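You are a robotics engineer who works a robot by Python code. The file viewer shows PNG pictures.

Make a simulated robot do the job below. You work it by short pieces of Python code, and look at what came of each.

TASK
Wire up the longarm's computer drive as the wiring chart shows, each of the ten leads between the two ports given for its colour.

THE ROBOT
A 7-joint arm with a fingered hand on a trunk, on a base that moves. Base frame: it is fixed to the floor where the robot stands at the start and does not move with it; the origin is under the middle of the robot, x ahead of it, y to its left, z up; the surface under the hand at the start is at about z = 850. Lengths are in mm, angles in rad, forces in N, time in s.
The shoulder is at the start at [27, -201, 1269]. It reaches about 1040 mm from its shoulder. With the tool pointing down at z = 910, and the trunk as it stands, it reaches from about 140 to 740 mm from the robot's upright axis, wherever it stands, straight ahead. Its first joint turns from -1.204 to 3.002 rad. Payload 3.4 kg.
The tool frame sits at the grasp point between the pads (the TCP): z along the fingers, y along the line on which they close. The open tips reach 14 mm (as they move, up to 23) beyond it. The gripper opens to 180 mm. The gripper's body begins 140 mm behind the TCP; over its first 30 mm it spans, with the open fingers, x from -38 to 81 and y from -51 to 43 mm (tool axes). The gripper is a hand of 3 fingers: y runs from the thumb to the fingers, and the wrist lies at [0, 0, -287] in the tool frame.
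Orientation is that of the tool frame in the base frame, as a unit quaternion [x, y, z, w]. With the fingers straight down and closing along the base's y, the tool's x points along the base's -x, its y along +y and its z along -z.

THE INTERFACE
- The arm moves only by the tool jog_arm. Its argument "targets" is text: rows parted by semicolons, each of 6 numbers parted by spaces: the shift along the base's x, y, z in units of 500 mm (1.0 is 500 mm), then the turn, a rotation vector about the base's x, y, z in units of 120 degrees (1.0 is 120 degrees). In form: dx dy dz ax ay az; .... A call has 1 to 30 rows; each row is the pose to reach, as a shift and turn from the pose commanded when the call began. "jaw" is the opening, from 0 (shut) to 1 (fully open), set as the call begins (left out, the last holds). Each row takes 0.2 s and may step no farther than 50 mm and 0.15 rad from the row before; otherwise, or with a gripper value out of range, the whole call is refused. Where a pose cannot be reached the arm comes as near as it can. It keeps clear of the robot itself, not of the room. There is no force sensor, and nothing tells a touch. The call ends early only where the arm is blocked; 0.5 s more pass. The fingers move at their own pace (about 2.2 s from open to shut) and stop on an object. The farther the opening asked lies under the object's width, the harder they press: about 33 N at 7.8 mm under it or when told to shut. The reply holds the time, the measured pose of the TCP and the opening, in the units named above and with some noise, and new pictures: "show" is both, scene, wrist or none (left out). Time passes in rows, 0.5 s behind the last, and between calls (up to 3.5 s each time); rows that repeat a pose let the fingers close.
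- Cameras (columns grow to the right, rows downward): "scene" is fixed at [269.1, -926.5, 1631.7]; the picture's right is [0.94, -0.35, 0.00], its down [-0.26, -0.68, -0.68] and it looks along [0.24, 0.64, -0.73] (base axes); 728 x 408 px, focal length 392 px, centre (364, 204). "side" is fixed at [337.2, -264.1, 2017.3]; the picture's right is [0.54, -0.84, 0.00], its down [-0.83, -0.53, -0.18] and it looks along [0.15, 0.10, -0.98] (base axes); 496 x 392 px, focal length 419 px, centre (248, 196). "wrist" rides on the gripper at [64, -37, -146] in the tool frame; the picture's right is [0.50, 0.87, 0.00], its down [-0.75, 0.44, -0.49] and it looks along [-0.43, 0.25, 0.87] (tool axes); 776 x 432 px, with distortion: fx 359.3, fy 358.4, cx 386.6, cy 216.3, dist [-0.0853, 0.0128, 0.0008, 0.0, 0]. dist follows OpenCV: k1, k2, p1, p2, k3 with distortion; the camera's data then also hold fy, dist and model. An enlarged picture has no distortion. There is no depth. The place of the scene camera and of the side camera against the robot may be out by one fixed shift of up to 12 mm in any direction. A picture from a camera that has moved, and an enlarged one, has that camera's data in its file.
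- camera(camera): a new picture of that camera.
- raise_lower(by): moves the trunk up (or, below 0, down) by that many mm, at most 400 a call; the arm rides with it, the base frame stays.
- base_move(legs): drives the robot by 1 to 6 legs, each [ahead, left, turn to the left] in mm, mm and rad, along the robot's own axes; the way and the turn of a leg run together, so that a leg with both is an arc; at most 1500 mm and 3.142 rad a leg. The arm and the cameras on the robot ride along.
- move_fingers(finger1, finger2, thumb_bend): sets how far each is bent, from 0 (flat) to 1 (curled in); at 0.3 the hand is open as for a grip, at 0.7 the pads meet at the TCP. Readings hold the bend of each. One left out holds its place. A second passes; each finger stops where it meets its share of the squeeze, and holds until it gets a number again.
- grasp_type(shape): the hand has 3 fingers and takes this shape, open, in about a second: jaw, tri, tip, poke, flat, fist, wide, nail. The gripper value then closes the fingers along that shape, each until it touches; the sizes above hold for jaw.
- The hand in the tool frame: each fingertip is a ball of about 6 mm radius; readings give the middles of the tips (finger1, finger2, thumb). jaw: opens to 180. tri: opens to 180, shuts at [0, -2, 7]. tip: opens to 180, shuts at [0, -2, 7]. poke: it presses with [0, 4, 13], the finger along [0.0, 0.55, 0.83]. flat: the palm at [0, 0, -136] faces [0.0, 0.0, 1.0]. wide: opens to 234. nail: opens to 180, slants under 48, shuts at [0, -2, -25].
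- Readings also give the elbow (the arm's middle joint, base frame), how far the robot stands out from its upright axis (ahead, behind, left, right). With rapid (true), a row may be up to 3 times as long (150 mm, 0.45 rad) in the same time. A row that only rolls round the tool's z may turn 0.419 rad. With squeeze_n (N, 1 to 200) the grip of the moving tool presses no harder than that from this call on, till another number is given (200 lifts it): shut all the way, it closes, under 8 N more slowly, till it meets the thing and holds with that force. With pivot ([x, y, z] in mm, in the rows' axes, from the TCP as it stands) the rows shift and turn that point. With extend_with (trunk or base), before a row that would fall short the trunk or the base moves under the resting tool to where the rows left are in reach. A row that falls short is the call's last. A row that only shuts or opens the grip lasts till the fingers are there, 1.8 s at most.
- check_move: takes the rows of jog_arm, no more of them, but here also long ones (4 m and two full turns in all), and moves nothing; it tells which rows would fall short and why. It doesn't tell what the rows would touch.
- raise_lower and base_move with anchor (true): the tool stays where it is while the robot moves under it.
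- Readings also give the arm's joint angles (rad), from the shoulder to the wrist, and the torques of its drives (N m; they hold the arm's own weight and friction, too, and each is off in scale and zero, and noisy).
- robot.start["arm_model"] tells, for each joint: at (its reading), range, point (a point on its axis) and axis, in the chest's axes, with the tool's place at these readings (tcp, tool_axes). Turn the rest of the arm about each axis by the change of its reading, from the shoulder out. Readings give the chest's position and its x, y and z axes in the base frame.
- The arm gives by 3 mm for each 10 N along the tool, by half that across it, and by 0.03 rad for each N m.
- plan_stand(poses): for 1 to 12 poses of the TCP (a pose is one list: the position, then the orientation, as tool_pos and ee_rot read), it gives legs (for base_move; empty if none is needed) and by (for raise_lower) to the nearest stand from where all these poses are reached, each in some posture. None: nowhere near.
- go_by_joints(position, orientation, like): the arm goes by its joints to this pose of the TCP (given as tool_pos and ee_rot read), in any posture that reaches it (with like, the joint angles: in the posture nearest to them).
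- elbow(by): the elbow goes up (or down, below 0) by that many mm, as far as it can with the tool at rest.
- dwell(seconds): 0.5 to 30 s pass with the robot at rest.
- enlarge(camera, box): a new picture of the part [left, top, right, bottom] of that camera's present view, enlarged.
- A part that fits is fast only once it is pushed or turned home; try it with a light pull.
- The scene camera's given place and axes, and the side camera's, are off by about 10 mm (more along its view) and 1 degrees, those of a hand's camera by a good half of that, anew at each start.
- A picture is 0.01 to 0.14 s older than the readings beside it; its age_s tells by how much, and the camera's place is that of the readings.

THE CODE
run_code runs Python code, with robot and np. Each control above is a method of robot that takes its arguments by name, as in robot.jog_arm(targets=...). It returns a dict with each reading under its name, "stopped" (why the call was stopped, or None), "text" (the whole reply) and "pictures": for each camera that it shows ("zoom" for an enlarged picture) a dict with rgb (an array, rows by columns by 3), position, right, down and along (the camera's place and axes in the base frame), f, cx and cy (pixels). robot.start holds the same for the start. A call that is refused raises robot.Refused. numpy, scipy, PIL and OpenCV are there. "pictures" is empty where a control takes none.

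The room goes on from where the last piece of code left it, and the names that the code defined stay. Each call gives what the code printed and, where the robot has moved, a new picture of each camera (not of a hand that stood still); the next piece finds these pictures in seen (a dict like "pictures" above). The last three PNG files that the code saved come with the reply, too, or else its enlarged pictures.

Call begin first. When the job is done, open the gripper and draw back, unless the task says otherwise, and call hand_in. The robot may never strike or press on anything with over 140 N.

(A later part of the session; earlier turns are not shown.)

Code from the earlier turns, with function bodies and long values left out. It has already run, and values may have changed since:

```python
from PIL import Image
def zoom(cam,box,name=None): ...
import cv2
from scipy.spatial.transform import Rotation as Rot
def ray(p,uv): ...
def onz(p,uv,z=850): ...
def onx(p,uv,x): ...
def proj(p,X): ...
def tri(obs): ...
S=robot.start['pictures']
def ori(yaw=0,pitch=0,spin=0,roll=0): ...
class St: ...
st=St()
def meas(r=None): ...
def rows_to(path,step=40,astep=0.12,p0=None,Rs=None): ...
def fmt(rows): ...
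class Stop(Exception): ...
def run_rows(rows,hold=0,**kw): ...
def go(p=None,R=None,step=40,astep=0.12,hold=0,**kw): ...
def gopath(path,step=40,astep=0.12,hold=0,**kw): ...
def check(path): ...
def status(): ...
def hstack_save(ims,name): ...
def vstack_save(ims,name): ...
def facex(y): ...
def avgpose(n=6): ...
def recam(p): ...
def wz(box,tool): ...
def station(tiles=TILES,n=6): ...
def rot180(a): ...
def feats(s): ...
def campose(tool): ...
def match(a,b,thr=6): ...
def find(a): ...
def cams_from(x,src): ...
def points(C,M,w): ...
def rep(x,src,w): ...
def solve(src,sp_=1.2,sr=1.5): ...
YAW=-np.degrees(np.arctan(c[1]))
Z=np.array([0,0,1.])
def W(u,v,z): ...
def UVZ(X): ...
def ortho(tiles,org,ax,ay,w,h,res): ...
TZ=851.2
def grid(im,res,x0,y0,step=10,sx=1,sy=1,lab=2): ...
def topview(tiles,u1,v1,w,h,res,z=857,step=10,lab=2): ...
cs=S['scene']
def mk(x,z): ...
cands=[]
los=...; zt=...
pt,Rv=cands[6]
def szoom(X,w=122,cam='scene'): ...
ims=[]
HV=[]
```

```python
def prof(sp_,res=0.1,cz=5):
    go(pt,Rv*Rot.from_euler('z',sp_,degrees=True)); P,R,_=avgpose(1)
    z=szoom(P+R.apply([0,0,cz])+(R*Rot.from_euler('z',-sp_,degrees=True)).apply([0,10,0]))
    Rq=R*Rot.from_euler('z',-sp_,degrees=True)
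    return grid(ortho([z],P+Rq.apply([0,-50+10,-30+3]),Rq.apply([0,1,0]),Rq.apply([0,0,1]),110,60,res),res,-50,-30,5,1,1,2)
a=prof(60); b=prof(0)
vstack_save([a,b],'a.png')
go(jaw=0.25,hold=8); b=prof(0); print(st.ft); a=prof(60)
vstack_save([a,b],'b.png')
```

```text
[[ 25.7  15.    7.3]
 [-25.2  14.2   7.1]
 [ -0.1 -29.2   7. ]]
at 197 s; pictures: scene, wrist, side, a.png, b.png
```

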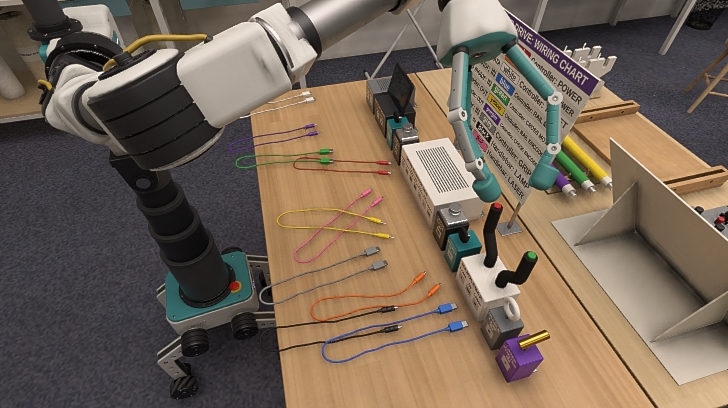

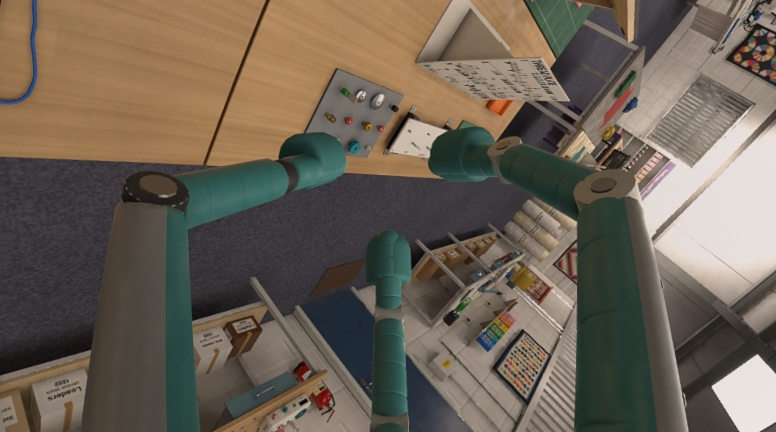

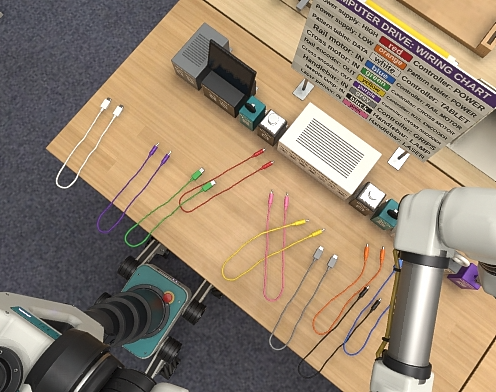

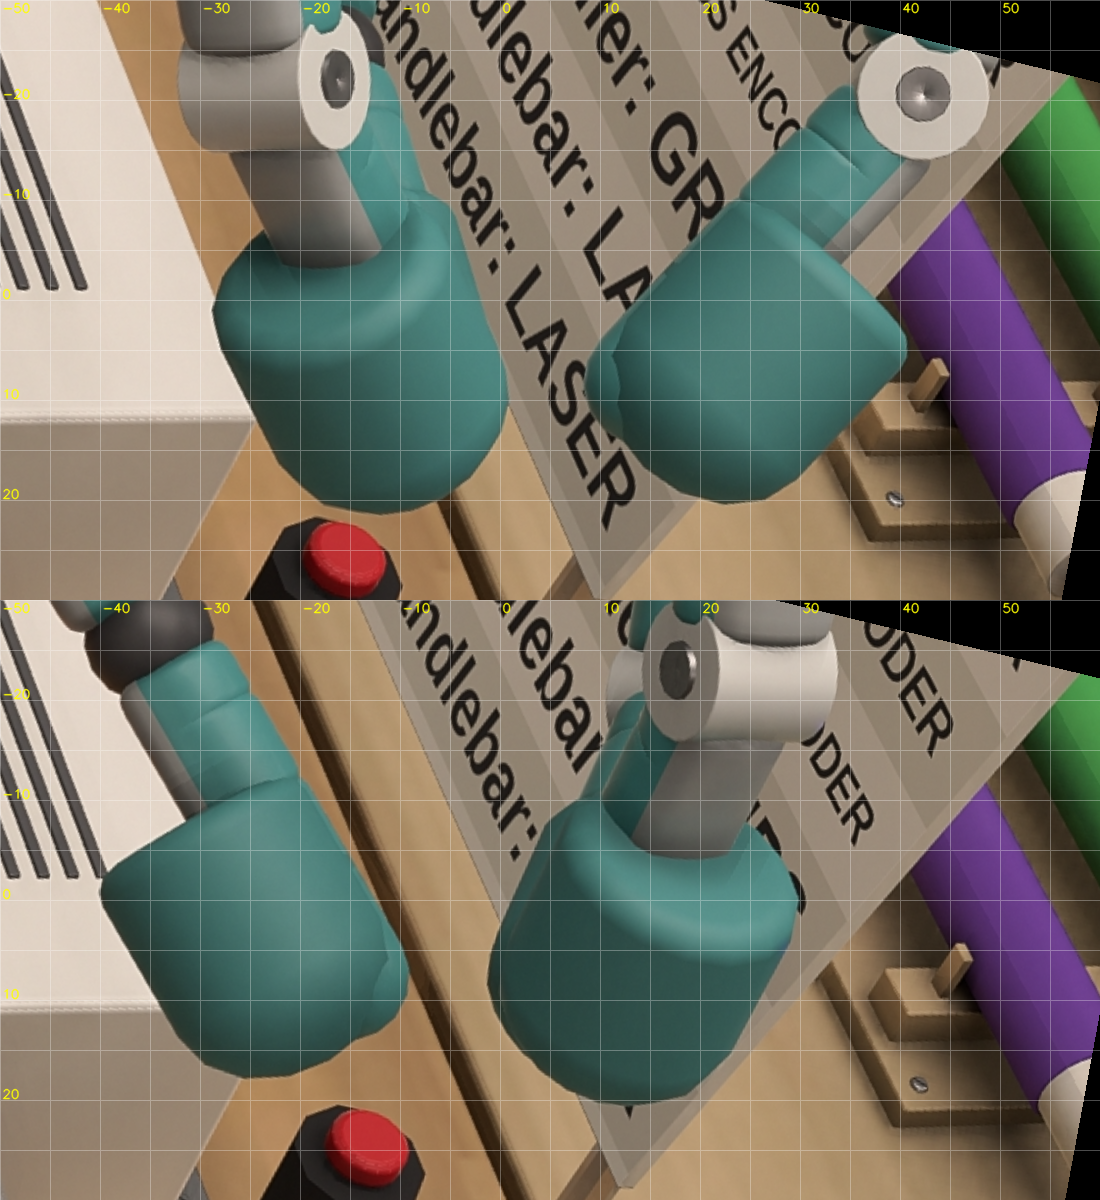

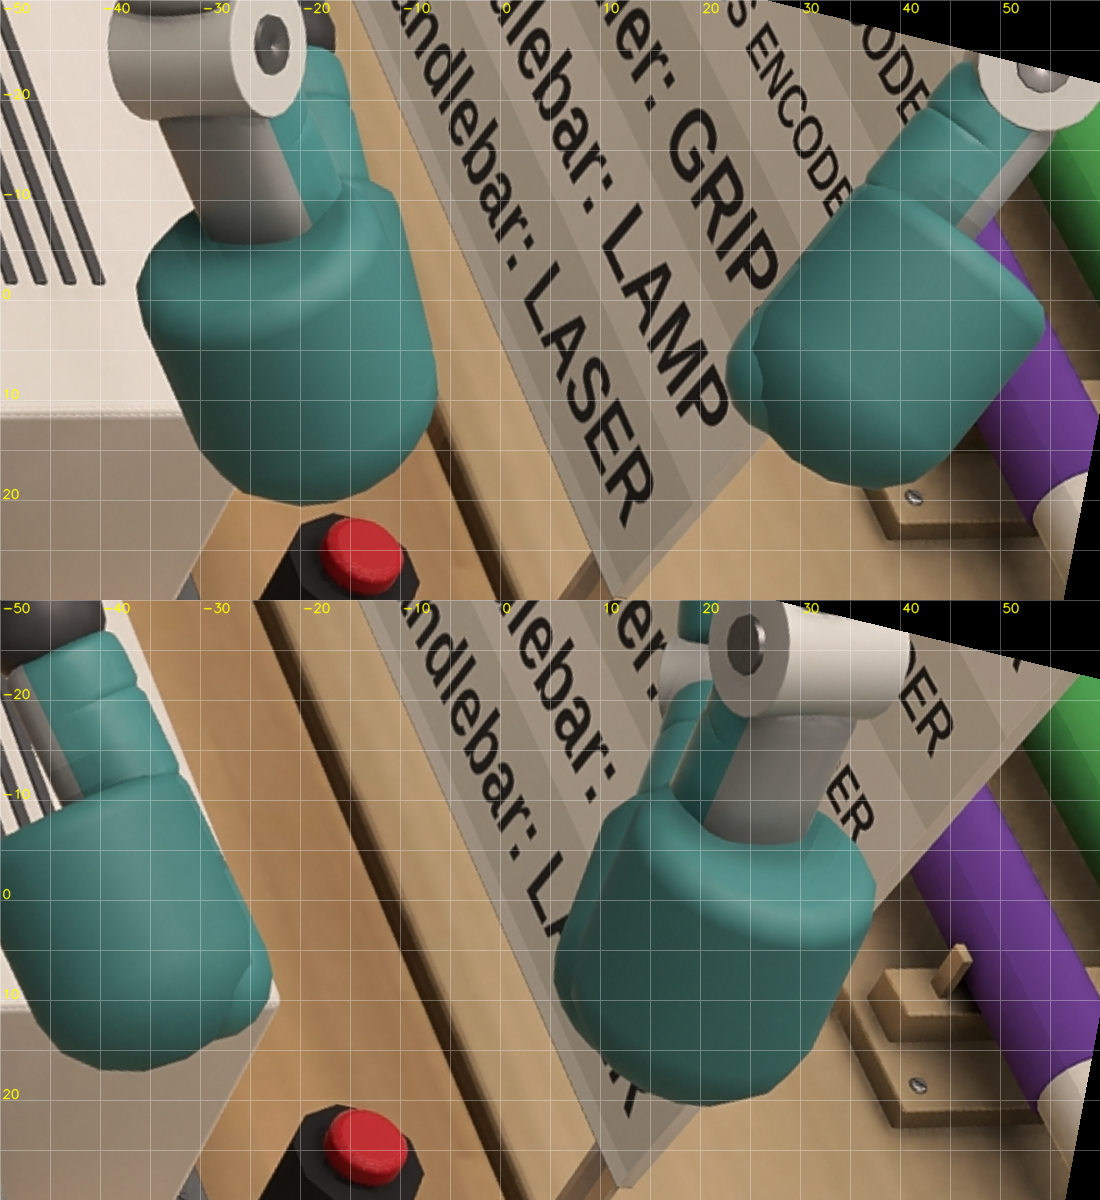

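```python
FANG={'f1':30,'f2':150,'th':270}
def thimble(fn,r,n=40):
    # surface points in tool frame for a finger whose ball sits at radius r
    al=np.radians((44.5-(r-14.8)*0.40) if fn!='th' else (29-(r-14.8)*0.35))
    rh=np.array([np.cos(np.radians(FANG[fn])),np.sin(np.radians(FANG[fn])),0]); zt=np.array([0,0,1.]); t=np.cross(zt,rh)
    B=rh*r+zt*7.2; a=-rh*np.sin(al)+zt*np.cos(al); m=rh*np.cos(al)+zt*np.sin(al)
    ph=np.linspace(0,2*np.pi,2*n,endpoint=False); th=np.linspace(0,np.pi/2,n//2)
    pr=[(11.35*np.sin(x),-1.3+7.4*np.cos(x),np.sin(x)/11.35,np.cos(x)/7.4) for x in th]+[(11.35,s,1,0) for s in np.linspace(-2,-20,10)]
    P=[];N=[]
    for rho,s,nr,na in pr:
        e=np.cos(ph)[:,None]*m+np.sin(ph)[:,None]*t
        P.append(B+m*5.65+a*s+e*rho); nn=e*nr+a*na; N.append(nn/np.linalg.norm(nn,axis=1)[:,None])
    k=np.arange(1500)+0.5; zz=1-2*k/1500; aa=k*2.39996; d=np.c_[np.sqrt(1-zz*zz)*np.cos(aa),np.sqrt(1-zz*zz)*np.sin(aa),zz]
    P.append(B+6*d);N.append(d)
    return np.vstack(P),np.vstack(N)
def sd_sec(y,z,kind):
    if kind[0]=='c': return np.hypot(y,z)-kind[1]
    qy,qz=np.abs(y)-kind[1],np.abs(z)-kind[2]
    return np.hypot(np.maximum(qy,0),np.maximum(qz,0))+np.minimum(np.maximum(qy,qz),0)
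CFG={'B2':(30,'f1','th'),'F2':(-150,'th','f1'),'F1':(90,'f1','f2'),'B1':(-90,'f2','f1'),'F3':(-30,'f2','th'),'B3':(150,'th','f2')}
def pinch(cfg,p,kind,h,roll=0,gap=0.3):
    sp_,fl,fr=CFG[cfg]; R=ori(0,p,sp_,roll)
    from scipy.optimize import brentq
    def ev(r):
        L,NL=thimble(fl,r);Q,NQ=thimble(fr,r);L=R.apply(L);Q=R.apply(Q)
        z0=min(L[:,2].min(),Q[:,2].min())-gap+h
        yl=brentq(lambda y: sd_sec(L[:,1]-y,L[:,2]-z0,kind).min()-0.05,-40,L[:,1].min()+3) if True else 0
        yr=brentq(lambda y: sd_sec(Q[:,1]-y,Q[:,2]-z0,kind).min()-0.05,40,Q[:,1].max()-3)
        return yl-yr,(L,Q,R.apply(NL),R.apply(NQ),z0,(yl+yr)/2)
    r=brentq(lambda r: ev(r)[0],5,25,xtol=0.02); L,Q,NL,NQ,z0,y0=ev(r)[1]
    i=sd_sec(L[:,1]-y0,L[:,2]-z0,kind).argmin();j=sd_sec(Q[:,1]-y0,Q[:,2]-z0,kind).argmin()
    x0=(L[i,0]+Q[j,0])/2; o=np.array([x0,y0,z0])
    return dict(r=r,o=o,R=R,L=L-o,Q=Q-o,cl=L[i]-o,cr=Q[j]-o,al=np.degrees(np.arcsin(-NL[i,2])),ar=np.degrees(np.arcsin(-NQ[j,2])))
for cfg,ps in (('B2',(0,15,30)),('B1',(0,15)),('F2',(15,30,45)),('F1',(15,30,45))):
    for p in ps:
        out=[]
        for nm,kind,h in (('round',('c',6.1),6.1),('usbA',('b',8.4,4.3),4.3),('usbB',('b',8,6),6),('relief',('c',3.5),6)):
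            try:
                g=pinch(cfg,p,kind,h); A=np.vstack([g['L'],g['Q']])
                nb=sd_sec(np.abs(A[:,1])-33,A[:,2],('b',8,6))<0.3
                out.append('%s r%.1f n%2.0f/%2.0f dx%.1f fwd%4.1f nb%5.1f'%(nm,g['r'],g['al'],g['ar'],g['cl'][0]-g['cr'][0],A[:,0].max(),A[nb,0].max() if nb.any() else -99))
            except Exception as e: out.append(nm+' fail')
        print(cfg,p,' | '.join(out))
```

```text
B2 0 round r11.7 n26/37 dx-5.1 fwd11.1 nb  6.7 | usbA r14.8 n27/46 dx-3.9 fwd10.4 nb  7.8 | usbB r16.1 n 8/ 8 dx0.3 fwd 7.9 nb  6.4 | relief r7.8 n30/40 dx-0.4 fwd13.5 nb  6.5
B2 15 round r11.6 n25/31 dx0.3 fwd13.9 nb  9.2 | usbA r14.7 n24/37 dx-0.5 fwd14.1 nb 12.2 | usbB r15.8 n 9/13 dx0.9 fwd13.2 nb 11.9 | relief r8.0 n28/37 dx0.0 fwd14.3 nb  6.0
B2 30 round r11.9 n22/28 dx0.7 fwd14.3 nb 10.3 | usbA r15.1 n21/31 dx-0.6 fwd14.3 nb 12.9 | usbB r15.9 n 6/10 dx0.8 fwd13.5 nb 12.6 | relief r8.4 n25/35 dx1.2 fwd14.1 nb  6.8
B1 0 round r11.9 n26/26 dx0.0 fwd13.7 nb  9.2 | usbA r15.1 n27/27 dx0.0 fwd12.3 nb  9.7 | usbB r16.1 n 7/ 9 dx0.0 fwd 8.3 nb  6.6 | relief r8.4 n30/30 dx0.0 fwd13.8 nb  6.7
B1 15 round r12.0 n25/25 dx0.0 fwd13.7 nb  9.1 | usbA r15.3 n24/24 dx0.0 fwd13.4 nb 11.7 | usbB r15.9 n 9/ 9 dx0.0 fwd12.8 nb 11.5 | relief r8.6 n29/29 dx0.0 fwd14.3 nb  6.0
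F2 15 round r12.3 n31/28 dx-0.2 fwd17.3 nb 13.4 | usbA r15.7 n31/31 dx0.4 fwd17.4 nb 14.5 | usbB r16.2 n 2/ 0 dx-0.1 fwd17.3 nb 14.7 | relief r8.5 n39/39 dx0.1 fwd17.6 nb 11.2
F2 30 round r12.9 n25/21 dx-0.0 fwd15.2 nb 12.8 | usbA r16.2 n20/21 dx0.2 fwd15.0 nb 13.6 | usbB r16.2 n 2/ 0 dx-0.0 fwd15.0 nb 14.0 | relief r9.4 n32/31 dx0.2 fwd15.1 nb 10.3
F2 45 round r13.2 n19/17 dx0.3 fwd15.2 nb 11.9 | usbA r16.5 n13/15 dx-0.1 fwd14.8 nb 12.9 | usbB r16.2 n 2/ 0 dx0.0 fwd15.0 nb 13.4 | relief r9.9 n24/27 dx-0.1 fwd15.2 nb  9.4
F1 15 round r12.3 n27/29 dx-0.2 fwd17.5 nb 13.6 | usbA r15.7 n31/30 dx-0.3 fwd16.9 nb 13.9 | usbB r16.2 n 2/ 1 dx0.4 fwd17.3 nb 14.7 | relief r8.5 n39/40 dx0.5 fwd17.6 nb 11.2
F1 30 round r12.9 n24/22 dx-0.2 fwd14.9 nb 12.5 | usbA r16.2 n22/22 dx-0.6 fwd15.1 nb 13.7 | usbB r16.2 n 1/ 2 dx0.4 fwd15.0 nb 13.9 | relief r9.3 n31/33 dx0.1 fwd14.8 nb 10.0
F1 45 round r13.2 n17/18 dx0.1 fwd14.9 nb 11.6 | usbA r16.5 n13/13 dx0.9 fwd14.5 nb 12.8 | usbB r16.2 n 1/ 3 dx0.4 fwd15.0 nb 13.3 | relief r9.9 n28/24 dx0.3 fwd15.3 nb  9.5
at 197 s; pictures: none, as the robot has not moved
```

```python
gopath([([500,-450,1130],ori(YAW,15,30)),([540,-100,1080],ori(YAW,10,30)),(W(-170,200,1000),ori(YAW,10,30))]); status()
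def fingers(**kw):
    r=robot.move_fingers(**kw); st.last=r; return r
ims=[]
def drawplug(p,cfg,pp,r=12):
    sp_=CFG[cfg][0]; g=pinch(cfg,pp,('c',6.1),6.1); P,R=p['tool']
    im=p['rgb'].copy()
    def T(x): return P+R.apply(g['R'].inv().apply(g['o']+np.array(x,float)))
    for a,b,c in (([-8,0,0],[20,0,0],(255,255,0)),([20,0,0],[34,0,0],(255,0,0))):
        A,B=proj(p,T(a)),proj(p,T(b)); cv2.line(im,tuple(A.astype(int).tolist()),tuple(B.astype(int).tolist()),c,2)
    return im
for cfg,cur in (('B2','finger2'),('B1','thumb_bend'),('B3','finger1')):
    fingers(finger1=0.5,finger2=0.5,thumb_bend=0.5); fingers(**{cur:1.0}); robot.dwell(seconds=1)
    r=fingers(**{k:0.673 for k in ('finger1','finger2','thumb_bend') if k!=cur}); P,R,_=avgpose(1); print(cfg,st.ft,r['bend'])
    f=dict(robot.camera(camera='wrist')['pictures']['wrist']); f['tool']=(P,R); f=recam(f)
    ims.append(drawplug(f,cfg,15))
    fingers(**{k:0.5 for k in ('finger1','finger2','thumb_bend') if k!=cur})
vstack_save(ims,'a.png')
```

```text
pos [531.8 216.6 999.2] err [-3.52  0.71 -0.8 ] rot err(deg) [ 0.18 -0.03  0.08] w 44.1 q [1.97, -0.138, -1.913, 1.569, 1.782, -1.225, 0.682] elbow [385.0, -118.4, 1390.8]
B2 [[ 11.8   6.6   7.3]
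 [ 37.8 -22.1 -70.6]
 [ -0.5 -12.5   7.1]] [0.67, 1.0, 0.67]
B1 [[ 10.6   6.8   7.6]
 [-11.6   7.1   6.9]
 [ -0.1  52.6 -38.2]] [0.67, 0.67, 1.0]
B3 [[-38.2 -22.1 -70.2]
 [-12.5   7.2   6.8]
 [  0.3 -14.    6.7]] [1.0, 0.67, 0.67]
at 226 s; pictures: scene, wrist, side, a.png
```

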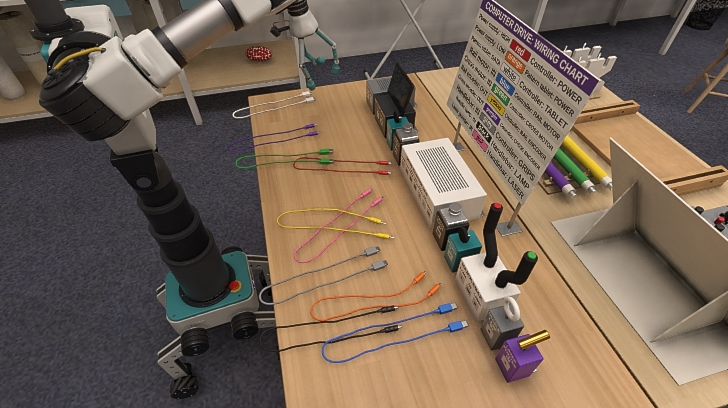

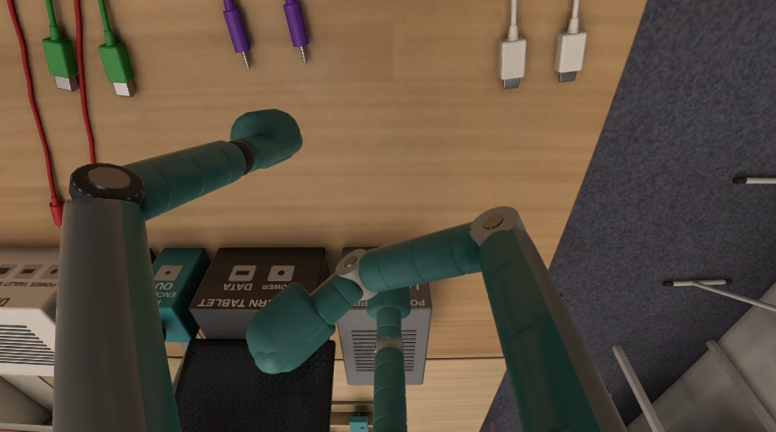

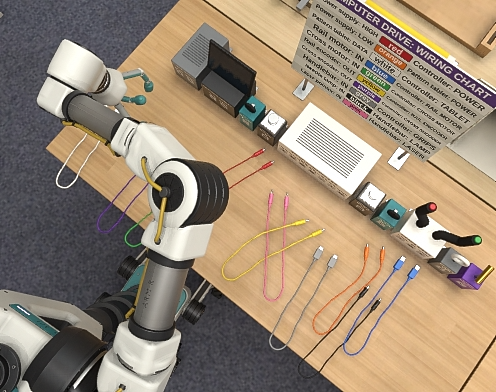

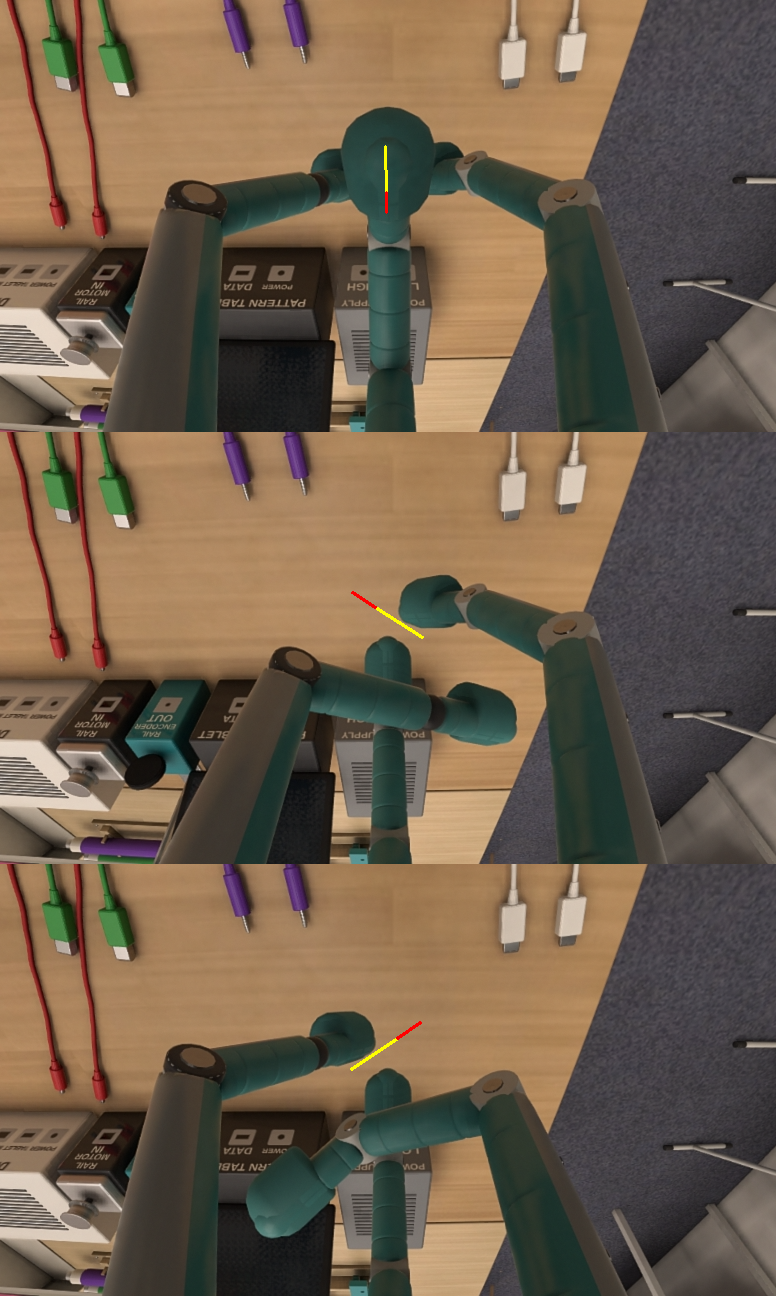

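```python
fingers(finger1=0.5,finger2=0.5,thumb_bend=0.5); fingers(thumb_bend=1.0); robot.dwell(seconds=1)
def grip(b,b2=None):
    r=fingers(finger1=b,finger2=b if b2 is None else b2); return r
grip(0.66)
PITCH=20
def hori(yaw=0,p=None,roll=0): return ori(YAW+yaw,PITCH if p is None else p,-90,roll)
def lowest(R,r): return min(R.apply(thimble(f,r)[0])[:,2].min() for f in ('f1','f2'))
R1=hori()
print(check([(W(-150,220,960),ori(YAW,10,-30)),(W(-150,220,930),R1)]))
gopath([(W(-150,220,960),ori(YAW,10,-30)),(W(-150,220,930),R1)]); status()
lo=lowest(R1,15.5); print('model lowest',lo,'touch at',TZ-lo)
for dz in [12,6,4,3,2,1,0,-1,-2,-3,-4]:
    r=go(W(-150,220,TZ-lo+dz),step=15); P,R=meas()
    print(dz,'z',P[2],'err',P-st.p,np.degrees((R*st.R.inv()).as_rotvec()),r['fingertips'][:2],r['joint torques'])
go(W(-150,220,930))
```

```text
every row is in reach
fingertips at the last pose, as now bent (base frame): [[550.0, 220.0, 921.0], [553.0, 248.0, 921.0], [494.0, 240.0, 948.0]]
pos [556.5 233.8 930.4] err [-0.7  -0.01  0.4 ] rot err(deg) [-0.09  0.03  0.17] w 50.7 q [1.848, -0.213, -2.028, 1.569, 1.475, -1.171, -1.229] elbow [389.3, -90.8, 1341.9]
model lowest -23.386880942206698 touch at 874.5868809422068
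12 z 886.8 err [-1.1   0.19  0.21] [0.07 0.02 0.19] [[14.1, 8.6, 6.5], [-14.2, 8.4, 6.8]] [20.74, 1.82, 9.83, -1.58, -1.08, -0.2, -0.01]
6 z 882.0 err [-0.9  -0.51  1.41] [0.07 0.02 0.19] [[14.1, 8.6, 6.5], [-14.2, 8.4, 6.8]] [21.3, 1.23, 8.87, -2.27, -1.07, -0.02, -0.03]
4 z 879.8 err [-0.   -1.21  1.21] [0.09 0.02 0.04] [[14.1, 8.6, 6.5], [-14.2, 8.4, 6.8]] [20.69, 1.05, 9.07, -2.04, -1.15, -0.04, 0.08]
3 z 878.0 err [0.2  0.49 0.41] [0.07 0.02 0.19] [[14.1, 8.6, 6.5], [-14.2, 8.4, 6.8]] [21.03, 2.6, 9.29, -1.1, -1.03, -0.1, 0.0]
2 z 877.9 err [-0.7  -0.61  1.31] [0.09 0.02 0.04] [[14.1, 8.6, 6.5], [-14.2, 8.4, 6.8]] [21.66, 2.17, 9.27, -1.46, -1.16, -0.11, -0.03]
1 z 877.5 err [-0.6  -0.31  1.91] [0.07 0.02 0.19] [[14.1, 8.6, 6.5], [-14.2, 8.4, 6.8]] [20.7, 1.96, 9.0, -1.06, -1.07, -0.06, 0.04]
0 z 875.8 err [-1.1  -0.01  1.21] [0.09 0.02 0.04] [[14.1, 8.6, 6.5], [-14.2, 8.4, 6.8]] [21.17, 1.28, 9.94, -1.77, -1.1, -0.05, -0.04]
-1 z 874.1 err [0.3  0.29 0.51] [0.07 0.02 0.19] [[14.1, 8.6, 6.5], [-14.2, 8.4, 6.8]] [21.38, 1.38, 9.39, -2.0, -1.0, -0.02, -0.12]
-2 z 872.9 err [-2.5  -0.91  0.31] [0.09 0.02 0.04] [[14.1, 8.6, 6.5], [-14.2, 8.4, 6.8]] [21.27, 1.99, 9.66, -1.56, -1.09, -0.02, 0.0]
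-3 z 872.4 err [-2.2  -0.51  0.81] [-0.09  0.03  0.17] [[14.1, 8.6, 6.5], [-14.2, 8.4, 6.8]] [21.8, 0.9, 9.84, -0.93, -1.03, -0.13, -0.02]
-4 z 871.5 err [-1.9   0.49  0.91] [-0.18  0.12  0.24] [[14.1, 8.6, 6.5], [-14.2, 8.4, 6.8]] [20.67, 1.38, 9.14, -1.9, -1.01, -0.11, 0.05]
at 244 s; pictures: scene, wrist, side
```

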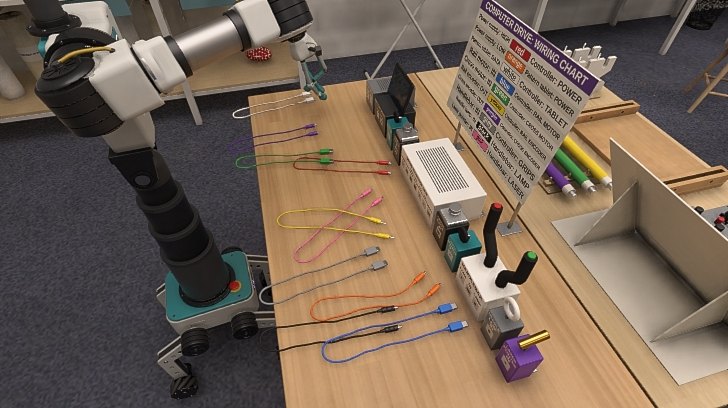

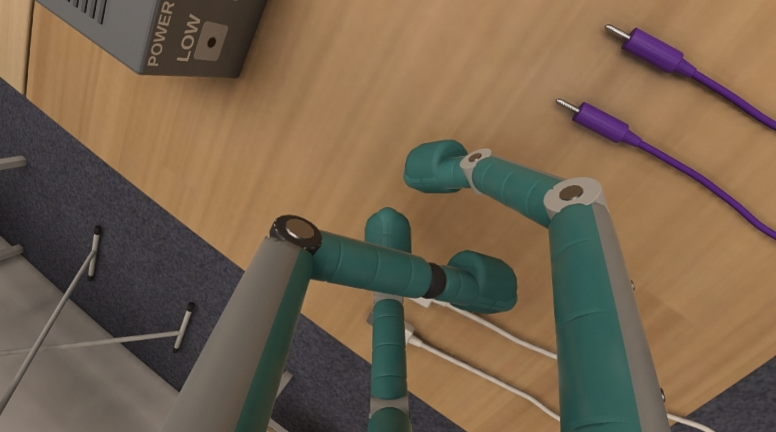

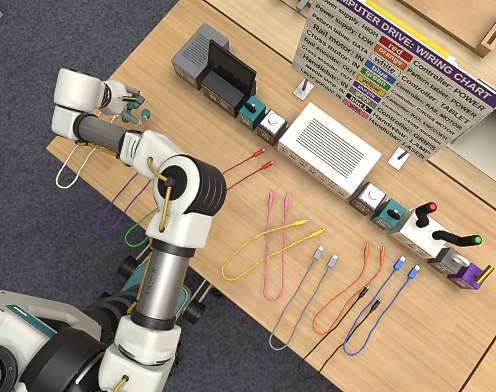

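```python
go(W(-150,220,880),step=15); ims=[]
for z in [875,872,871,870,869,868,867,866,865,864,863]:
    r=go(W(-150,220,z),step=5); P,R=meas()
    print(z,'z',P[2],'err',P-st.p,np.degrees((R*st.R.inv()).as_rotvec()),r['fingertips'][:2],r['bend'],r['joint torques'])
    if z in (875,871,868,865): ims.append(zoom('wrist',[340,130,490,214])['rgb'])
    if P[2]-z>2.8 or r['joint torques'][0]<16: break
ims.append(szoom(st.p+np.array([-10,0,-10]))['rgb'])
go(W(-150,220,930))
vstack_save(ims,'a.png')
```

```text
875 z 877.2 err [-1.5   0.19  2.2 ] [-0.09  0.03  0.17] [[14.1, 8.6, 6.5], [-14.2, 8.4, 6.8]] [0.66, 0.66, 1.0] [20.61, 0.36, 9.98, -0.99, -1.08, 0.06, 0.01]
872 z 874.1 err [-1.5   0.19  2.1 ] [-0.11  0.04  0.25] [[14.1, 8.6, 6.5], [-14.2, 8.4, 6.8]] [0.66, 0.66, 1.0] [21.18, 0.86, 9.42, -1.63, -1.07, 0.02, -0.04]
871 z 872.7 err [-1.1   0.09  1.7 ] [-0.01  0.1   0.18] [[14.1, 8.6, 6.5], [-14.2, 8.4, 6.8]] [0.66, 0.66, 1.0] [21.22, 0.63, 9.51, -1.49, -1.04, -0.02, -0.06]
870 z 872.3 err [-1.   -0.01  2.3 ] [-0.01  0.1   0.18] [[14.1, 8.6, 6.5], [-14.2, 8.4, 6.8]] [0.66, 0.66, 1.0] [20.96, 0.62, 9.74, -1.69, -1.16, -0.08, -0.02]
869 z 869.7 err [-0.8   1.69  0.7 ] [-0.01  0.1   0.18] [[14.1, 8.6, 6.5], [-14.2, 8.4, 6.8]] [0.66, 0.66, 1.0] [21.2, 0.06, 9.4, -1.45, -1.11, -0.01, -0.02]
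868 z 869.2 err [-1.1   0.19  1.2 ] [-0.01  0.1   0.18] [[14.1, 8.6, 6.5], [-14.2, 8.4, 6.8]] [0.66, 0.66, 1.0] [21.57, 1.2, 9.65, -1.63, -0.96, -0.19, -0.04]
867 z 866.9 err [-1.8  -0.81 -0.1 ] [-0.01  0.1   0.18] [[14.1, 8.6, 6.5], [-14.2, 8.4, 6.8]] [0.66, 0.66, 1.0] [21.15, 0.25, 9.06, -1.67, -1.16, 0.0, 0.0]
866 z 867.4 err [-0.4  -0.11  1.4 ] [0.05 0.03 0.28] [[13.1, 6.5, 7.2], [-14.3, 7.0, 7.0]] [0.66, 0.66, 1.0] [20.27, 1.58, 8.44, -0.53, -0.82, 0.08, 0.01]
865 z 867.0 err [-0.4   0.19  2.  ] [0.05 0.03 0.28] [[12.7, 7.8, 6.6], [-13.1, 7.4, 6.0]] [0.66, 0.66, 1.0] [18.83, 0.87, 8.57, -0.76, -0.52, -0.25, -0.11]
864 z 867.5 err [-0.4   0.39  3.5 ] [0.21 0.03 0.31] [[12.7, 7.8, 6.6], [-11.7, 5.9, 7.0]] [0.66, 0.67, 1.0] [18.91, 1.63, 7.23, -0.46, -0.35, -0.12, 0.0]
at 252 s; pictures: scene, wrist, side
```

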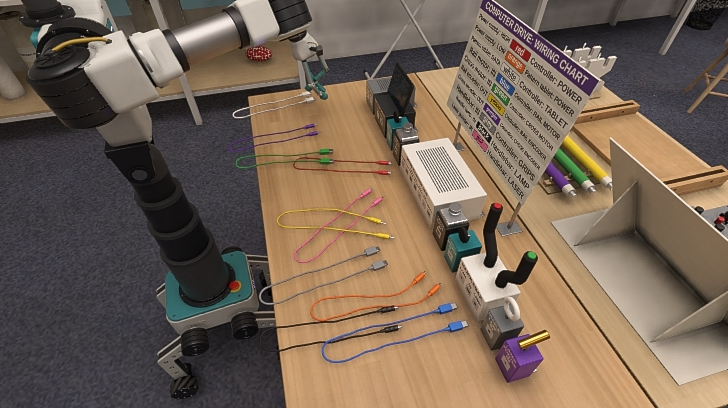

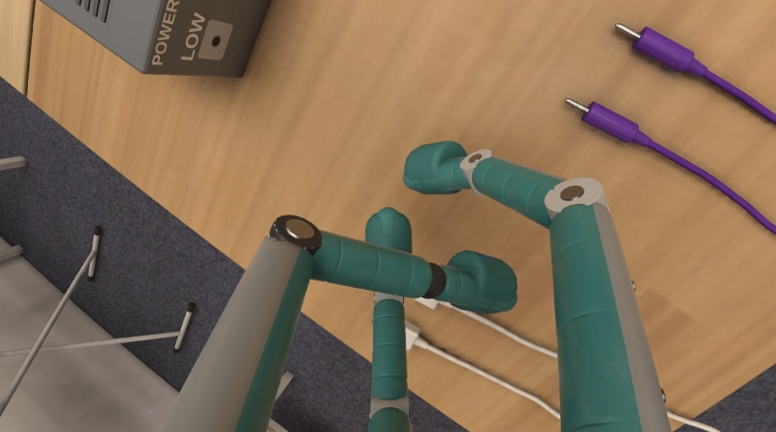

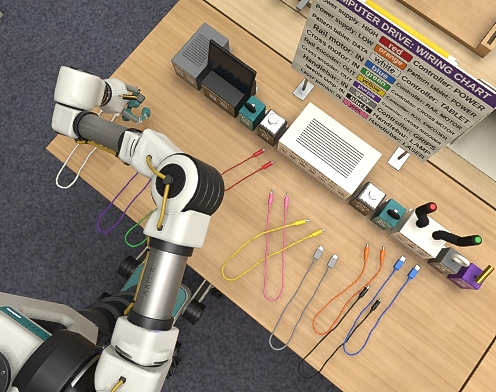

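View /workdir/runs/start0/a.png

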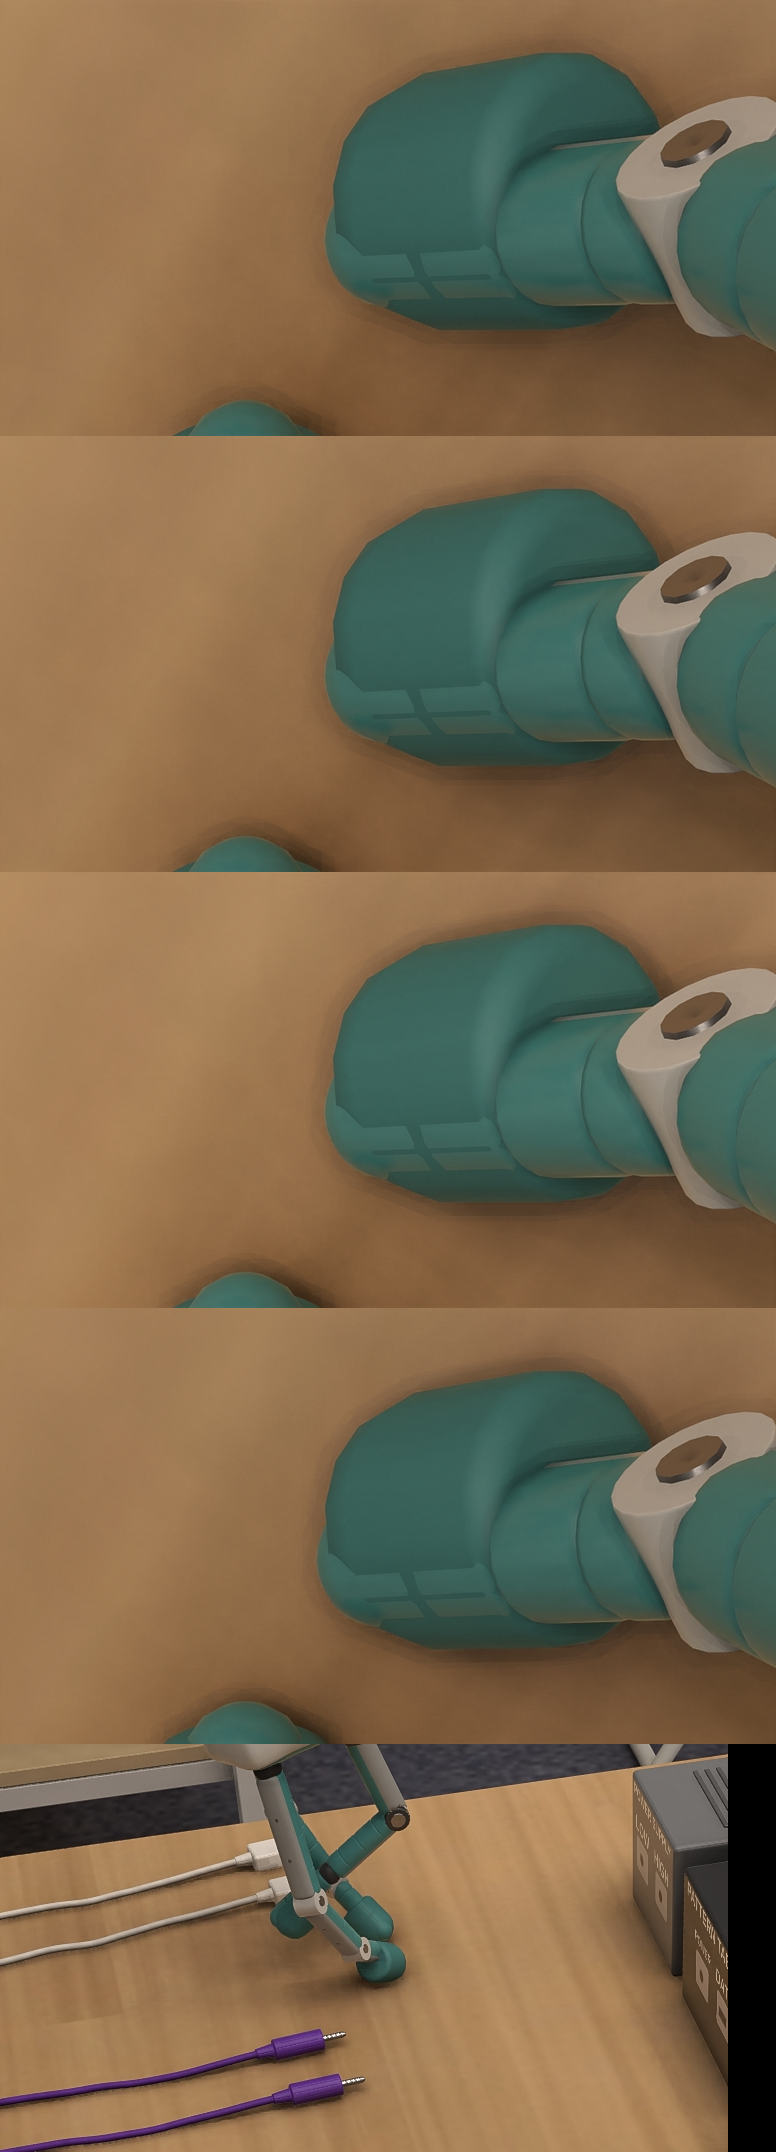

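```python
def touch(u,v,R,z0,z1,verbose=True):
    r=go(W(u,v,z0),R,step=15); t0=np.array(r['joint torques']); zs=[]
    for z in np.arange(z0-1,z1,-1.):
        r=go(W(u,v,z),step=5); P,Rm=meas(); t=np.array(r['joint torques'])
        if verbose: print(z,'z',P[2],'errz %.1f'%(P[2]-z),r['fingertips'][:2],(t-t0)[[0,2,3,4]])
        if P[2]-z>3.0 or t[0]<t0[0]-2.5: break
    go(W(u,v,z0+15))
go(W(-120,230,930),hori(0,0)); grip(0.4)
print('thimble model',lowest(hori(0,0),73),'ball -13.2')
touch(-120,230,hori(0,0),872,855)
grip(0.66); print('thimble model',lowest(hori(0,0),15.5),'ball -13.2')
touch(-120,230,hori(0,0),874,855)
go(W(-150,220,930),hori()); 
P,R=meas(); z=recam(wz([330,130,530,242],(P,R))); im=z['rgb'].copy()
for f in st.last['fingertips'][:2]:
    X=P+R.apply(f); c=proj(z,X); cv2.circle(im,(int(c[0]),int(c[1])),int(6*z['f']/np.linalg.norm(X-z['position'])),(255,255,0),1)
Image.fromarray(im).save('b.png')
```

```text
thimble model -16.055255587211875 ball -13.2
871.0 z 871.6 errz 0.6 [[64.0, 37.0, 6.6], [-64.3, 36.9, 7.0]] [ 0.72  0.02 -0.97  0.01]
870.0 z 869.9 errz -0.1 [[64.0, 37.0, 6.6], [-64.3, 36.9, 7.0]] [ 0.46  0.31 -1.35  0.  ]
869.0 z 869.8 errz 0.8 [[64.0, 37.0, 6.6], [-64.3, 36.9, 7.0]] [ 0.73  0.91 -0.3   0.03]
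868.0 z 868.5 errz 0.5 [[64.0, 37.0, 6.6], [-64.3, 36.9, 7.0]] [ 0.4   1.43 -0.5   0.08]
867.0 z 865.9 errz -1.1 [[64.0, 37.0, 6.6], [-64.3, 36.9, 7.0]] [ 0.38  0.46 -0.59  0.01]
866.0 z 865.6 errz -0.4 [[64.0, 37.0, 6.6], [-64.3, 36.9, 7.0]] [ 0.37  0.89 -0.83  0.08]
865.0 z 865.5 errz 0.5 [[64.0, 37.0, 6.6], [-64.3, 36.9, 7.0]] [ 1.6   0.22 -0.31 -0.03]
864.0 z 864.4 errz 0.4 [[64.0, 37.0, 6.6], [-64.3, 36.9, 7.0]] [ 0.65 -0.06  0.21 -0.05]
863.0 z 863.1 errz 0.1 [[63.2, 36.6, 7.3], [-64.3, 36.9, 7.0]] [-0.34  0.22 -0.36  0.12]
862.0 z 863.7 errz 1.7 [[62.7, 36.6, 8.2], [-64.3, 36.9, 7.0]] [-1.21 -0.67  0.01  0.44]
861.0 z 863.5 errz 2.5 [[65.1, 37.7, 7.9], [-64.3, 36.9, 7.0]] [-1.45 -0.95 -0.65 -0.06]
860.0 z 863.1 errz 3.1 [[62.4, 35.4, 6.4], [-65.0, 38.6, 6.7]] [-2.14 -0.34 -0.03  0.39]
thimble model -19.736108070056602 ball -13.2
873.0 z 872.5 errz -0.5 [[12.7, 7.4, 6.5], [-13.2, 7.1, 6.3]] [ 0.04 -0.34 -0.02  0.05]
872.0 z 872.0 errz 0.0 [[12.7, 7.4, 6.5], [-13.2, 7.1, 6.3]] [ 0.1  -0.46  0.81 -0.11]
871.0 z 871.9 errz 0.9 [[12.7, 7.4, 6.5], [-13.2, 7.1, 6.3]] [ 1.31  0.35  0.17 -0.02]
870.0 z 870.4 errz 0.4 [[12.7, 7.4, 6.5], [-13.2, 7.1, 6.3]] [-0.05 -0.16  0.85 -0.09]
869.0 z 870.3 errz 1.3 [[12.7, 7.4, 6.5], [-13.2, 7.1, 6.3]] [ 0.74 -0.35  0.66 -0.01]
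868.0 z 868.9 errz 0.9 [[12.7, 7.4, 6.5], [-13.2, 7.1, 6.3]] [-0.1  -0.82  0.78 -0.09]
867.0 z 868.7 errz 1.7 [[12.7, 7.4, 6.5], [-13.2, 7.1, 6.3]] [ 0.26 -0.44  0.66  0.  ]
866.0 z 866.7 errz 0.7 [[12.7, 7.4, 6.5], [-13.2, 7.1, 6.3]] [ 0.25 -0.59  0.79 -0.06]
865.0 z 866.8 errz 1.8 [[12.7, 7.4, 6.5], [-13.2, 7.1, 6.3]] [ 0.29 -0.28  1.44 -0.08]
864.0 z 865.0 errz 1.0 [[12.7, 7.4, 6.5], [-13.2, 7.1, 6.3]] [ 0.27 -0.13  0.64 -0.08]
863.0 z 864.6 errz 1.6 [[12.7, 7.4, 6.5], [-13.0, 7.0, 6.3]] [-1.12 -1.12  0.72  0.03]
862.0 z 864.7 errz 2.7 [[12.7, 7.4, 6.5], [-13.2, 7.6, 8.3]] [-3.25 -1.97  0.75  0.1 ]
at 274 s; pictures: scene, wrist, side, b.png
```

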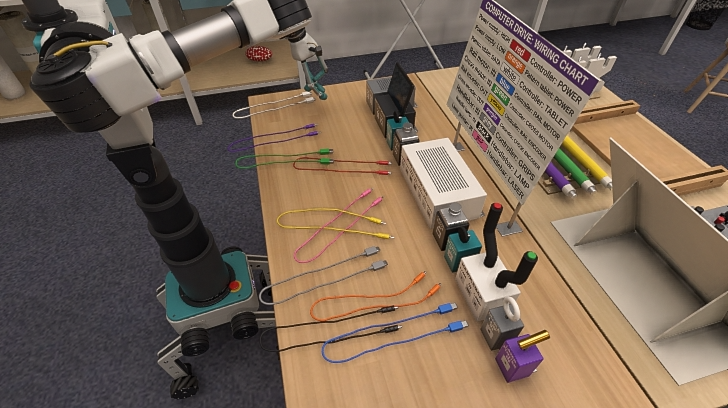

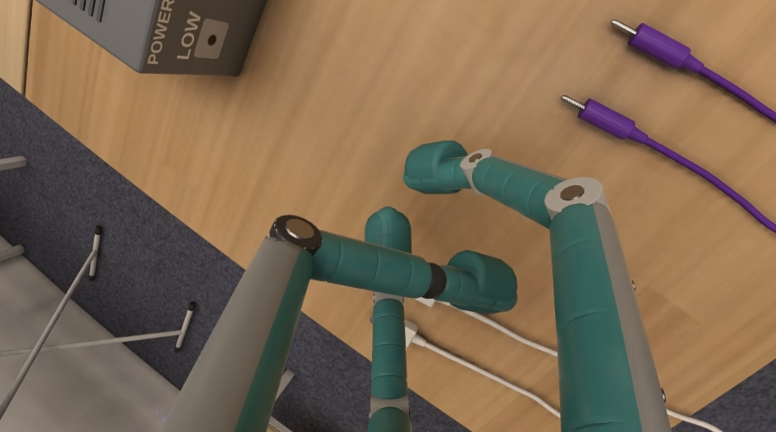

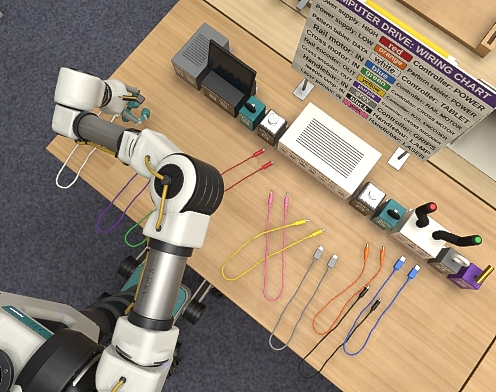

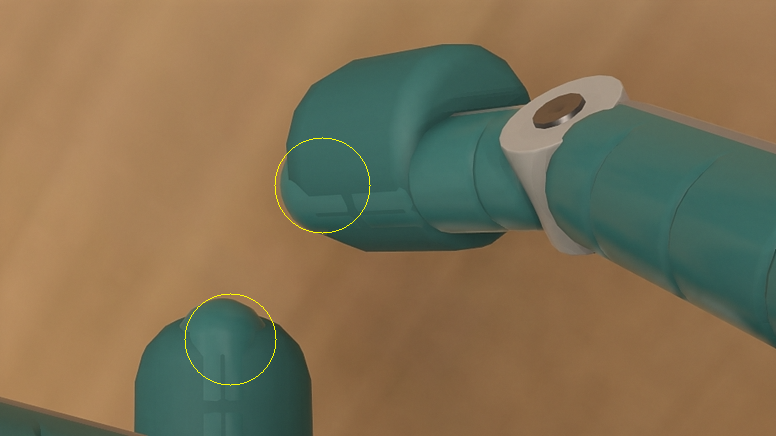

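```python
def b_of(r): return 0.7-(r-6.5)/222
def pinch_pt(hw): return np.array([0,(hw+6)/0.866*0.5,7.1])
def tcp_for(X,R,pp): return np.array(X)-R.apply(pp)
grip(b_of(22))
R1=hori(4.7); pp=pinch_pt(6.1)
X=W(-226.7,136.1,TZ+7.3)
go(tcp_for(X+Z*45,R1,pp),R1); go(tcp_for(X+Z*10,R1,pp),step=15); status()
z0=zoom('wrist',[290,130,490,242])
go(tcp_for(X,R1,pp),step=5); status(); print(st.last['fingertips'])
z1=zoom('wrist',[290,130,490,242])
r=grip(0.72); print(r['fingertips'],r['bend']); r=robot.dwell(seconds=1); print(r['fingertips'],r['bend'])
z2=zoom('wrist',[290,130,490,242]); s2=szoom(X)
go(st.p+Z*40,step=8); print(st.last['fingertips'],st.last['bend'])
z3=zoom('wrist',[290,130,490,242]); s3=szoom(X+Z*40)
def tile(ims,name,cols=2):
    ims=[i['rgb'] if isinstance(i,dict) else i for i in ims]
    h=max(i.shape[0] for i in ims);w=max(i.shape[1] for i in ims)
    ims=[np.pad(i,((0,h-i.shape[0]),(0,w-i.shape[1]),(0,0))) for i in ims]
    while len(ims)%cols: ims.append(ims[0]*0)
    Image.fromarray(np.vstack([np.hstack(ims[i:i+cols]) for i in range(0,len(ims),cols)])).save(name)
tile([z0,z1,z2,s2,z3,s3],'a.png')
```

```text
pos [476.7 157.3 878.1] err [ 0.01 -0.57  0.54] rot err(deg) [-0.26 -0.12  0.13] w 49.9 q [1.756, -0.031, -2.119, 1.963, 1.164, -1.171, -0.997] elbow [407.6, -160.4, 1321.5]
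pos [478.4 155.8 868.3] err [ 1.71 -2.07  0.74] rot err(deg) [-0.18 -0.04  0.14] w 49.9 q [1.742, -0.033, -2.131, 1.958, 1.147, -1.166, -0.99] elbow [407.1, -162.0, 1319.8]
[[18.3, 10.7, 7.0], [-18.6, 11.1, 6.9], [0.0, 53.0, -37.6]]
[[8.2, 3.1, 6.8], [-8.1, 2.0, 7.4], [0.0, 53.0, -37.6]] [0.69, 0.69, 1.0]
[[7.0, 2.7, 8.3], [-8.1, 2.0, 7.4], [0.0, 53.0, -37.6]] [0.69, 0.69, 1.0]
[[7.5, 7.0, 8.7], [-8.2, 5.2, 8.4], [0.0, 53.0, -37.6]] [0.69, 0.69, 1.0]
at 282 s; pictures: scene, wrist, side, a.png
```

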